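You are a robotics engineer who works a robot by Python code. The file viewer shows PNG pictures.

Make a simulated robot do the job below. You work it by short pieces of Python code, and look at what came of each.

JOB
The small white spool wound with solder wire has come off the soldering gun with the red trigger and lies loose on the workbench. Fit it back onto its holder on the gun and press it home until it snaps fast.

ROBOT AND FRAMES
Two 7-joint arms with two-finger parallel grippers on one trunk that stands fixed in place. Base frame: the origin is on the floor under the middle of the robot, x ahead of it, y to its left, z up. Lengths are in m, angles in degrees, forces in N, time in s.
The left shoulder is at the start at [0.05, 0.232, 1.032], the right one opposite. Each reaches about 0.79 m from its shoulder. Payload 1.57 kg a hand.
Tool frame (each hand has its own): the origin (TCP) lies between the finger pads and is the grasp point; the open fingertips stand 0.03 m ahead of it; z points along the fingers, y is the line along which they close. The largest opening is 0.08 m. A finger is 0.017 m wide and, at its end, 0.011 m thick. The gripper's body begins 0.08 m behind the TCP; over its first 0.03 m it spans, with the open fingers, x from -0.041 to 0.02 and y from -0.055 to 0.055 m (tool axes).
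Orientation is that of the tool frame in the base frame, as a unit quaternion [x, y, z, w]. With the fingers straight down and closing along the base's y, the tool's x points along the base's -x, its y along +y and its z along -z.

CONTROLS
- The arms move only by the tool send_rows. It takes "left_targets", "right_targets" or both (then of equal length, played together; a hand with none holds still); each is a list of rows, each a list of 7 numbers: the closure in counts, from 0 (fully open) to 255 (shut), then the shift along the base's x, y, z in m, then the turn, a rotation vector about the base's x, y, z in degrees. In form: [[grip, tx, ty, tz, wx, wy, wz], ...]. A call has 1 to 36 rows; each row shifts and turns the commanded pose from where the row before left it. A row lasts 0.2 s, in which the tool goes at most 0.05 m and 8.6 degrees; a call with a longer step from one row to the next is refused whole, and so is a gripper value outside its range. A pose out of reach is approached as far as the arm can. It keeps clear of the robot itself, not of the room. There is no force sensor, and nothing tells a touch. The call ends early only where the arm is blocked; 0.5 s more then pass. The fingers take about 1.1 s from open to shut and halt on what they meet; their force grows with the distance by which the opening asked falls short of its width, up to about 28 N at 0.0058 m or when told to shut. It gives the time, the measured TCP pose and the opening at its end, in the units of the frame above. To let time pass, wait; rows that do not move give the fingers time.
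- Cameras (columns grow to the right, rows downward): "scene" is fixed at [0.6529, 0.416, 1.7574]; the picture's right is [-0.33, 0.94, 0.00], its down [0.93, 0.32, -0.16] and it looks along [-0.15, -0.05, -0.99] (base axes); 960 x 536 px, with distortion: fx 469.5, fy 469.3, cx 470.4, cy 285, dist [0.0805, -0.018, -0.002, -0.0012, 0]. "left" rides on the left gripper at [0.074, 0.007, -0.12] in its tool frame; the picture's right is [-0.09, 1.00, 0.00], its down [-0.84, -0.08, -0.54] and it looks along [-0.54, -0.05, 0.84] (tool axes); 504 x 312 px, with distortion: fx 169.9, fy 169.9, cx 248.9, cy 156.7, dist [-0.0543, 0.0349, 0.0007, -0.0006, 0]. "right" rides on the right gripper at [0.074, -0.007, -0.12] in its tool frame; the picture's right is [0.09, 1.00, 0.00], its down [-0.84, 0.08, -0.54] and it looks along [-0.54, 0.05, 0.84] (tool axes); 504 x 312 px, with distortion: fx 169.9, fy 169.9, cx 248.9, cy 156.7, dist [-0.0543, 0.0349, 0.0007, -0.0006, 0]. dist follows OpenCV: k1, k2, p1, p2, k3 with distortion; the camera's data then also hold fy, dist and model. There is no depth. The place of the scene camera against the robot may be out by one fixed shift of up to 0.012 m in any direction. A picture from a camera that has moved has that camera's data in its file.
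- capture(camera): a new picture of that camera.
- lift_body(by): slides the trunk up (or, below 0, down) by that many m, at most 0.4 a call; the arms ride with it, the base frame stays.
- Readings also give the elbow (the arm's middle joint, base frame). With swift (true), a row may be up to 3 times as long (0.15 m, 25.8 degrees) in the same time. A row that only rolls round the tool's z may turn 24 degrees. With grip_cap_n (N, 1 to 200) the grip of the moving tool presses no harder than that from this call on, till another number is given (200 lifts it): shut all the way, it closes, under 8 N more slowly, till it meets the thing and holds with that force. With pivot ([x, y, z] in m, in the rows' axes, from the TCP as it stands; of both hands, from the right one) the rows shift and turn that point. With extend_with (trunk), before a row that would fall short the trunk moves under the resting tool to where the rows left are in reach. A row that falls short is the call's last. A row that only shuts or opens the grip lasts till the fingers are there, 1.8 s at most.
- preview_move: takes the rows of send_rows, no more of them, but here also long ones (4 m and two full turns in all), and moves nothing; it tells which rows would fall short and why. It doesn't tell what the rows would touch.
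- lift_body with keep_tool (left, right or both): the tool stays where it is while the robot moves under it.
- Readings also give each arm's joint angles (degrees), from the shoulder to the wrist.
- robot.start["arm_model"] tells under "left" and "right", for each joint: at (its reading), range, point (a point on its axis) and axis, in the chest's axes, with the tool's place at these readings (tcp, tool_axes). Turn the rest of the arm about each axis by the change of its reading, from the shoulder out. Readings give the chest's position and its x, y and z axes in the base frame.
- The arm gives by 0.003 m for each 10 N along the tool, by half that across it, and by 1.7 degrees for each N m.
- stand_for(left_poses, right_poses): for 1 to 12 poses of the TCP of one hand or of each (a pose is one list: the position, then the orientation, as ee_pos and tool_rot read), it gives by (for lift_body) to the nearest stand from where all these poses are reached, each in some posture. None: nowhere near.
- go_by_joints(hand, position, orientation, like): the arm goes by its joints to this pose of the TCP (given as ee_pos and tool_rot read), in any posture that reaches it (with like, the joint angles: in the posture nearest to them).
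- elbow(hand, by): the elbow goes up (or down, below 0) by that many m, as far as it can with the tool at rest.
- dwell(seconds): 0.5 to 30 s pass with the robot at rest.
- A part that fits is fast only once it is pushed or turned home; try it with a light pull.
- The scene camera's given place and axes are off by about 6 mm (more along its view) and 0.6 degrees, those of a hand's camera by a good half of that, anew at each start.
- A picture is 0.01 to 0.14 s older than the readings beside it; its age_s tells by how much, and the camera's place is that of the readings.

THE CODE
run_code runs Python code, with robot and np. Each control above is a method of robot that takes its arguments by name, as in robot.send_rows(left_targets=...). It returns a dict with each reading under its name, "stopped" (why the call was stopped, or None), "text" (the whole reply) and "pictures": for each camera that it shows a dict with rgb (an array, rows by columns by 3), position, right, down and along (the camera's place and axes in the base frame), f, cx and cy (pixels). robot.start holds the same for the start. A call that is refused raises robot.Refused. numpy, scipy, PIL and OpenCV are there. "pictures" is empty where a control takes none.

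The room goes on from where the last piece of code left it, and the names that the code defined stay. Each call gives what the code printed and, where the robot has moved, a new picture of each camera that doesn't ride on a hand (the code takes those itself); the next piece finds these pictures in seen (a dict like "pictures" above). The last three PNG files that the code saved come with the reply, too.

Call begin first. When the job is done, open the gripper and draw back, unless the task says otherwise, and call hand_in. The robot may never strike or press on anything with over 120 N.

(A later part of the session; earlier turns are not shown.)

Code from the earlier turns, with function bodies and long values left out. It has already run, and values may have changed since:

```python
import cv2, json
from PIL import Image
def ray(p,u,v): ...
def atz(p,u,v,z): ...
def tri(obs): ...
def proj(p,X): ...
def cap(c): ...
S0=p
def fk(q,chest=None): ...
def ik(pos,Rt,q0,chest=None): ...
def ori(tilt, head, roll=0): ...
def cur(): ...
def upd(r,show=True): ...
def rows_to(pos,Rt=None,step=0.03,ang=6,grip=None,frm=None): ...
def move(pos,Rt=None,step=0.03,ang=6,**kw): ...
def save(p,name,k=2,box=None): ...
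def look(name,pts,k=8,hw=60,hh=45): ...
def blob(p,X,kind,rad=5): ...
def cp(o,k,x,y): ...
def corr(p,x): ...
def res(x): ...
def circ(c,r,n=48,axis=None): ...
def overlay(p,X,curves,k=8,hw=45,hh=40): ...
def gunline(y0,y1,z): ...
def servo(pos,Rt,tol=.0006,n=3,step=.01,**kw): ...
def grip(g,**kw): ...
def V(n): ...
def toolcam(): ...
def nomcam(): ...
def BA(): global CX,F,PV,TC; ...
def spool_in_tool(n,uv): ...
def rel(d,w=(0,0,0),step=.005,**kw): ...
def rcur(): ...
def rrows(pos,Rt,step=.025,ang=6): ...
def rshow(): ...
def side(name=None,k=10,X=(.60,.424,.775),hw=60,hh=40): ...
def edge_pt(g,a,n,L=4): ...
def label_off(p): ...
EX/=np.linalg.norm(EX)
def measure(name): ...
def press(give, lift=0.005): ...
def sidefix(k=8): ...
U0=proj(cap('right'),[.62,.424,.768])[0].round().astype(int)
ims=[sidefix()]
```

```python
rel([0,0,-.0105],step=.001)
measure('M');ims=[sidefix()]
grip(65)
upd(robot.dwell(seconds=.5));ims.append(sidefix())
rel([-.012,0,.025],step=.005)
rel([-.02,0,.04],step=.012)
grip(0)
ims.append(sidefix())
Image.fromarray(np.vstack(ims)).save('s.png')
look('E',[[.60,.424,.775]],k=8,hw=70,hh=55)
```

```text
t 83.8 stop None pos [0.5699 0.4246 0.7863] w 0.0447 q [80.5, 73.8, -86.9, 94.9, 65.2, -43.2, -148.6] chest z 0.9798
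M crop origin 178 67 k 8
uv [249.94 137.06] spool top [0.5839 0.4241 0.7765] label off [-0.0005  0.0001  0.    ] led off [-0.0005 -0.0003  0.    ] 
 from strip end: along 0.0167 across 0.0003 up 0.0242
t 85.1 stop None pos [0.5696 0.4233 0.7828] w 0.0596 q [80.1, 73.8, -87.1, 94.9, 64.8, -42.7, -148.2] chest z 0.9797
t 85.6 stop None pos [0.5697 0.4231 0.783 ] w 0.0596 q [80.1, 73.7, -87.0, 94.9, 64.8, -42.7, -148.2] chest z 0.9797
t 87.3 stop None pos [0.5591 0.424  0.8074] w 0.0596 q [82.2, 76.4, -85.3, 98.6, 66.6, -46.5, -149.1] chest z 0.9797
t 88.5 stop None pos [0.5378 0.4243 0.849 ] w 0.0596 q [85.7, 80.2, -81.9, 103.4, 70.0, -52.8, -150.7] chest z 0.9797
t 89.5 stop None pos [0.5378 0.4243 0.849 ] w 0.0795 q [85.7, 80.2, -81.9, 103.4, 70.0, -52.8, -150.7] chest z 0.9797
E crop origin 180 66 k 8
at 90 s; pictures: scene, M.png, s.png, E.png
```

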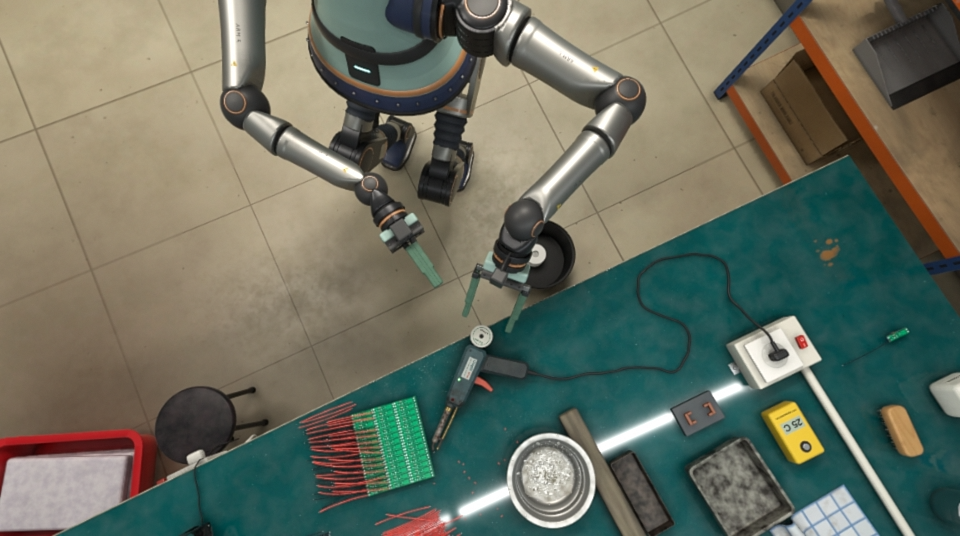

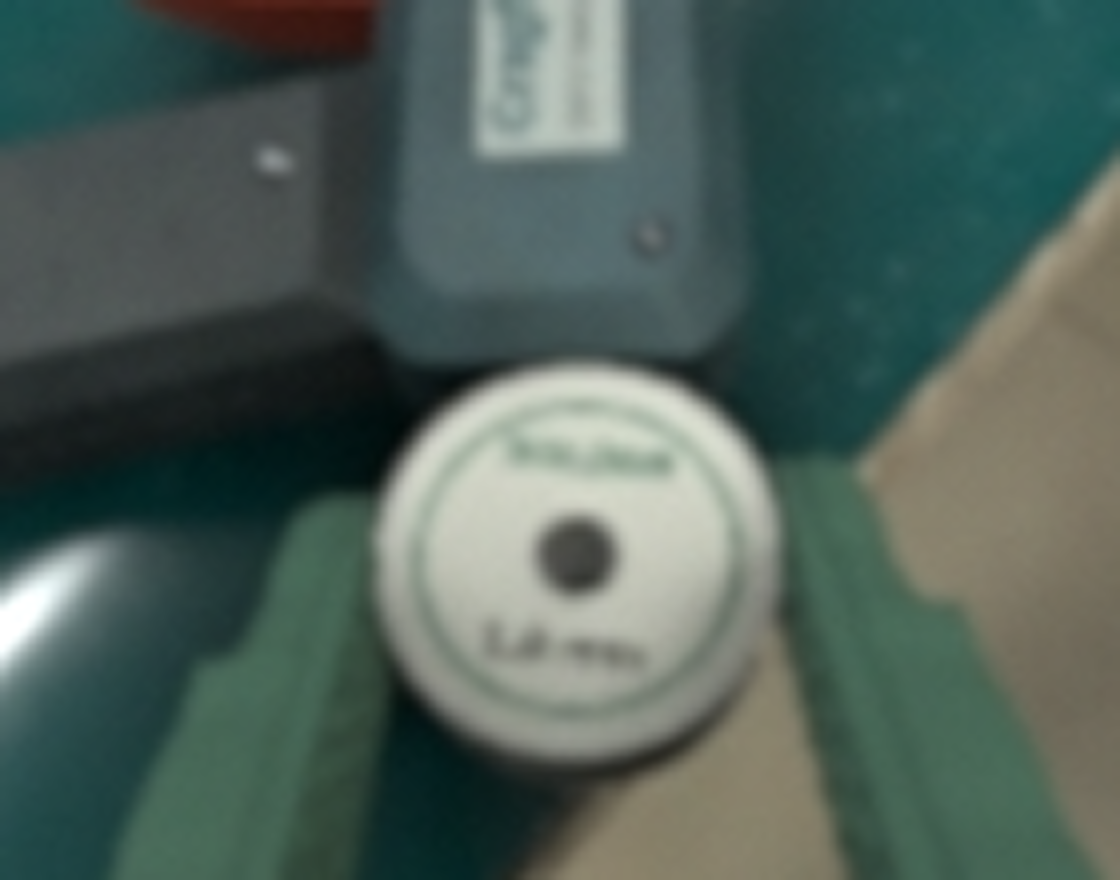

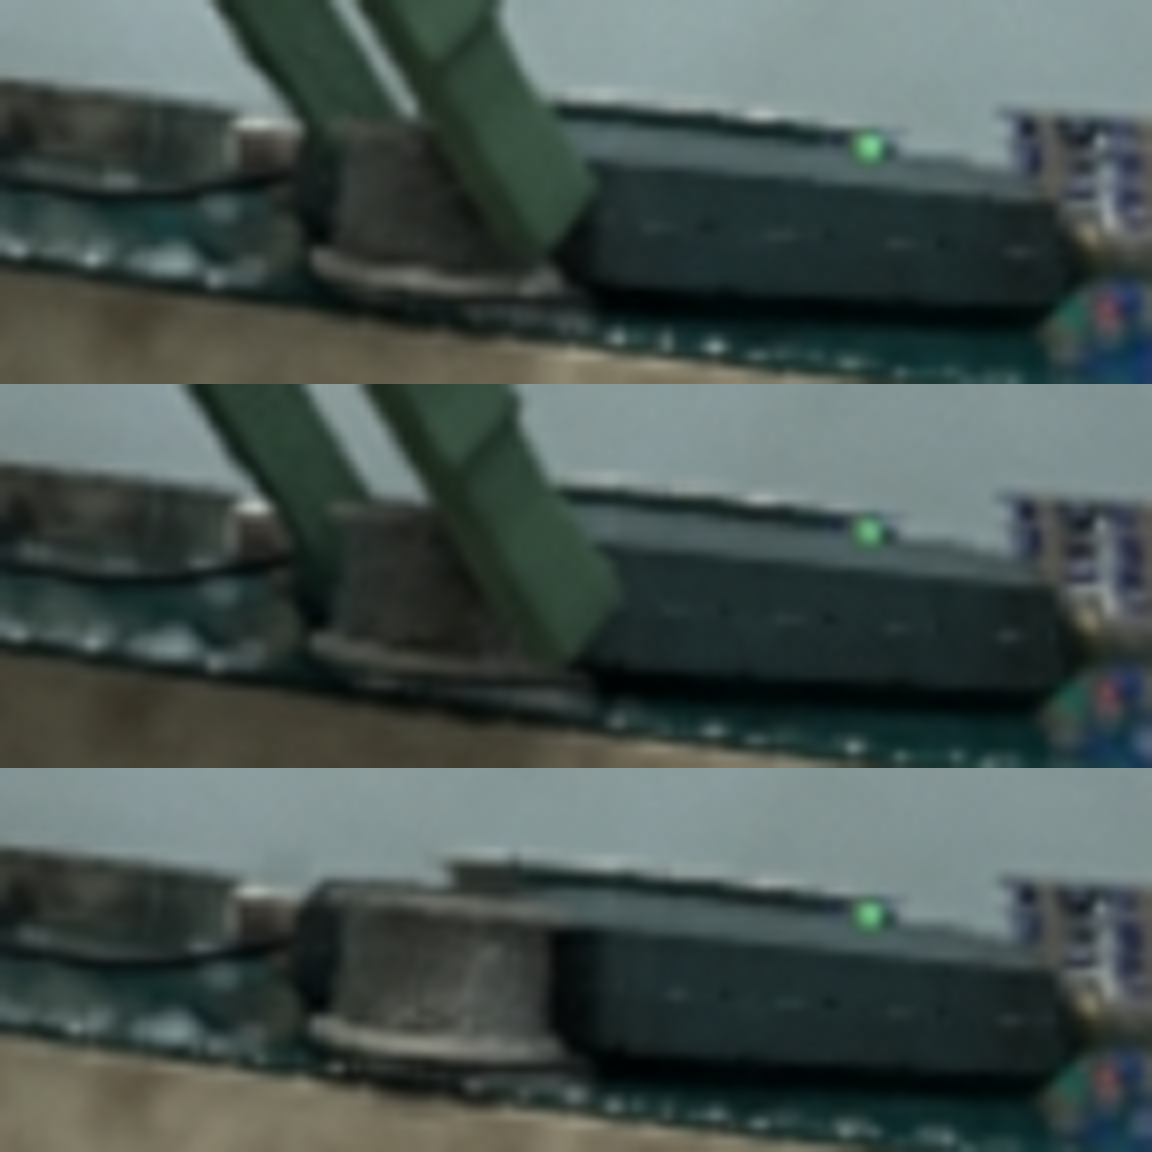

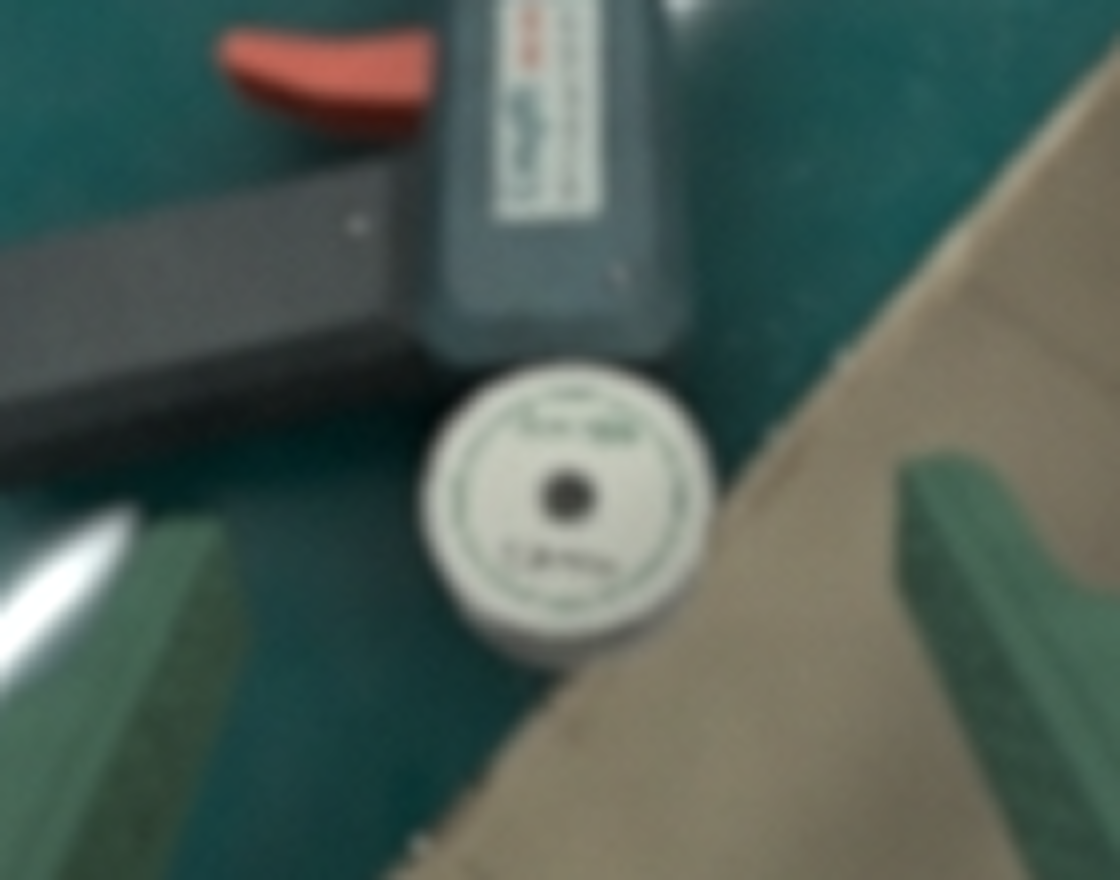

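```python
upd(robot.send_rows(right_targets=[[255,-.01,-.018,.006,0,0,0]]*8+[[0,0,0,0,0,0,0]]));rshow()
rel([-.04,0,.08],step=.02)
upd(robot.dwell(seconds=2))
S2=cap('scene')
a=np.hstack([S0['rgb'][315:460,400:540],S2['rgb'][315:460,400:540]])
Image.fromarray(a).resize((1400,725),Image.BICUBIC).save('z.png')
d=np.abs(cv2.GaussianBlur(S0['rgb'],(0,0),1).astype(int)-cv2.GaussianBlur(S2['rgb'],(0,0),1)).max(2)
Image.fromarray(np.clip(d*4,0,255).astype(np.uint8)).save('d.png')
```

```text
t 92.9 stop None pos [0.5378 0.4244 0.849 ] w 0.0795 q [85.2, 80.2, -82.3, 103.4, 69.5, -52.1, -150.4] chest z 0.9837
R [0.4251 0.1409 0.8866] [78.0, 20.2, -95.9, 117.4, -12.8, -42.9, 91.2] [0.3293, -0.3159, 0.9252] None
t 94.4 stop None pos [0.4962 0.4248 0.9278] w 0.0795 q [92.8, 84.7, -73.3, 109.0, 77.8, -67.2, -153.8] chest z 0.9779
t 96.4 stop None pos [0.4976 0.4238 0.9289] w 0.0795 q [92.8, 84.6, -73.3, 109.0, 77.7, -67.2, -153.7] chest z 0.9779
at 96 s; pictures: scene, z.png, d.png
```

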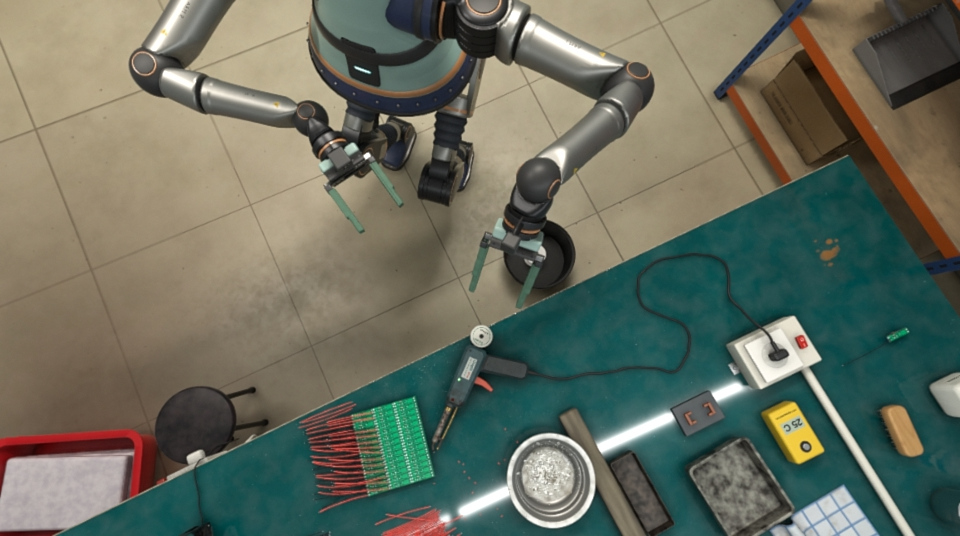

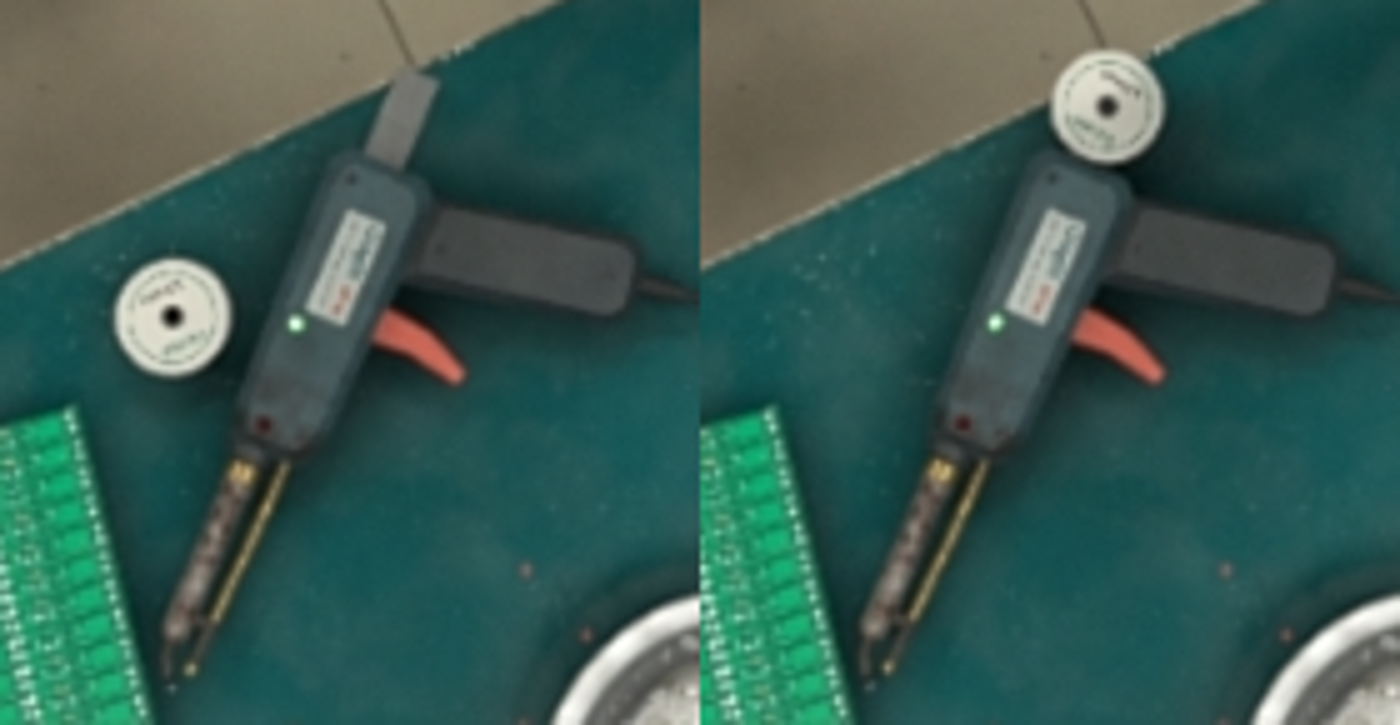

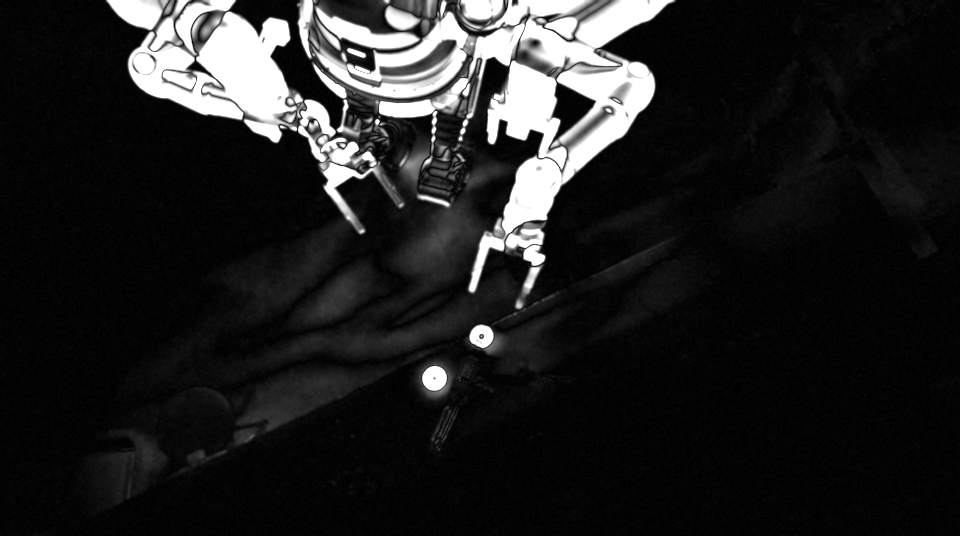

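Request:
hand_in()

```text
Handed in.
```

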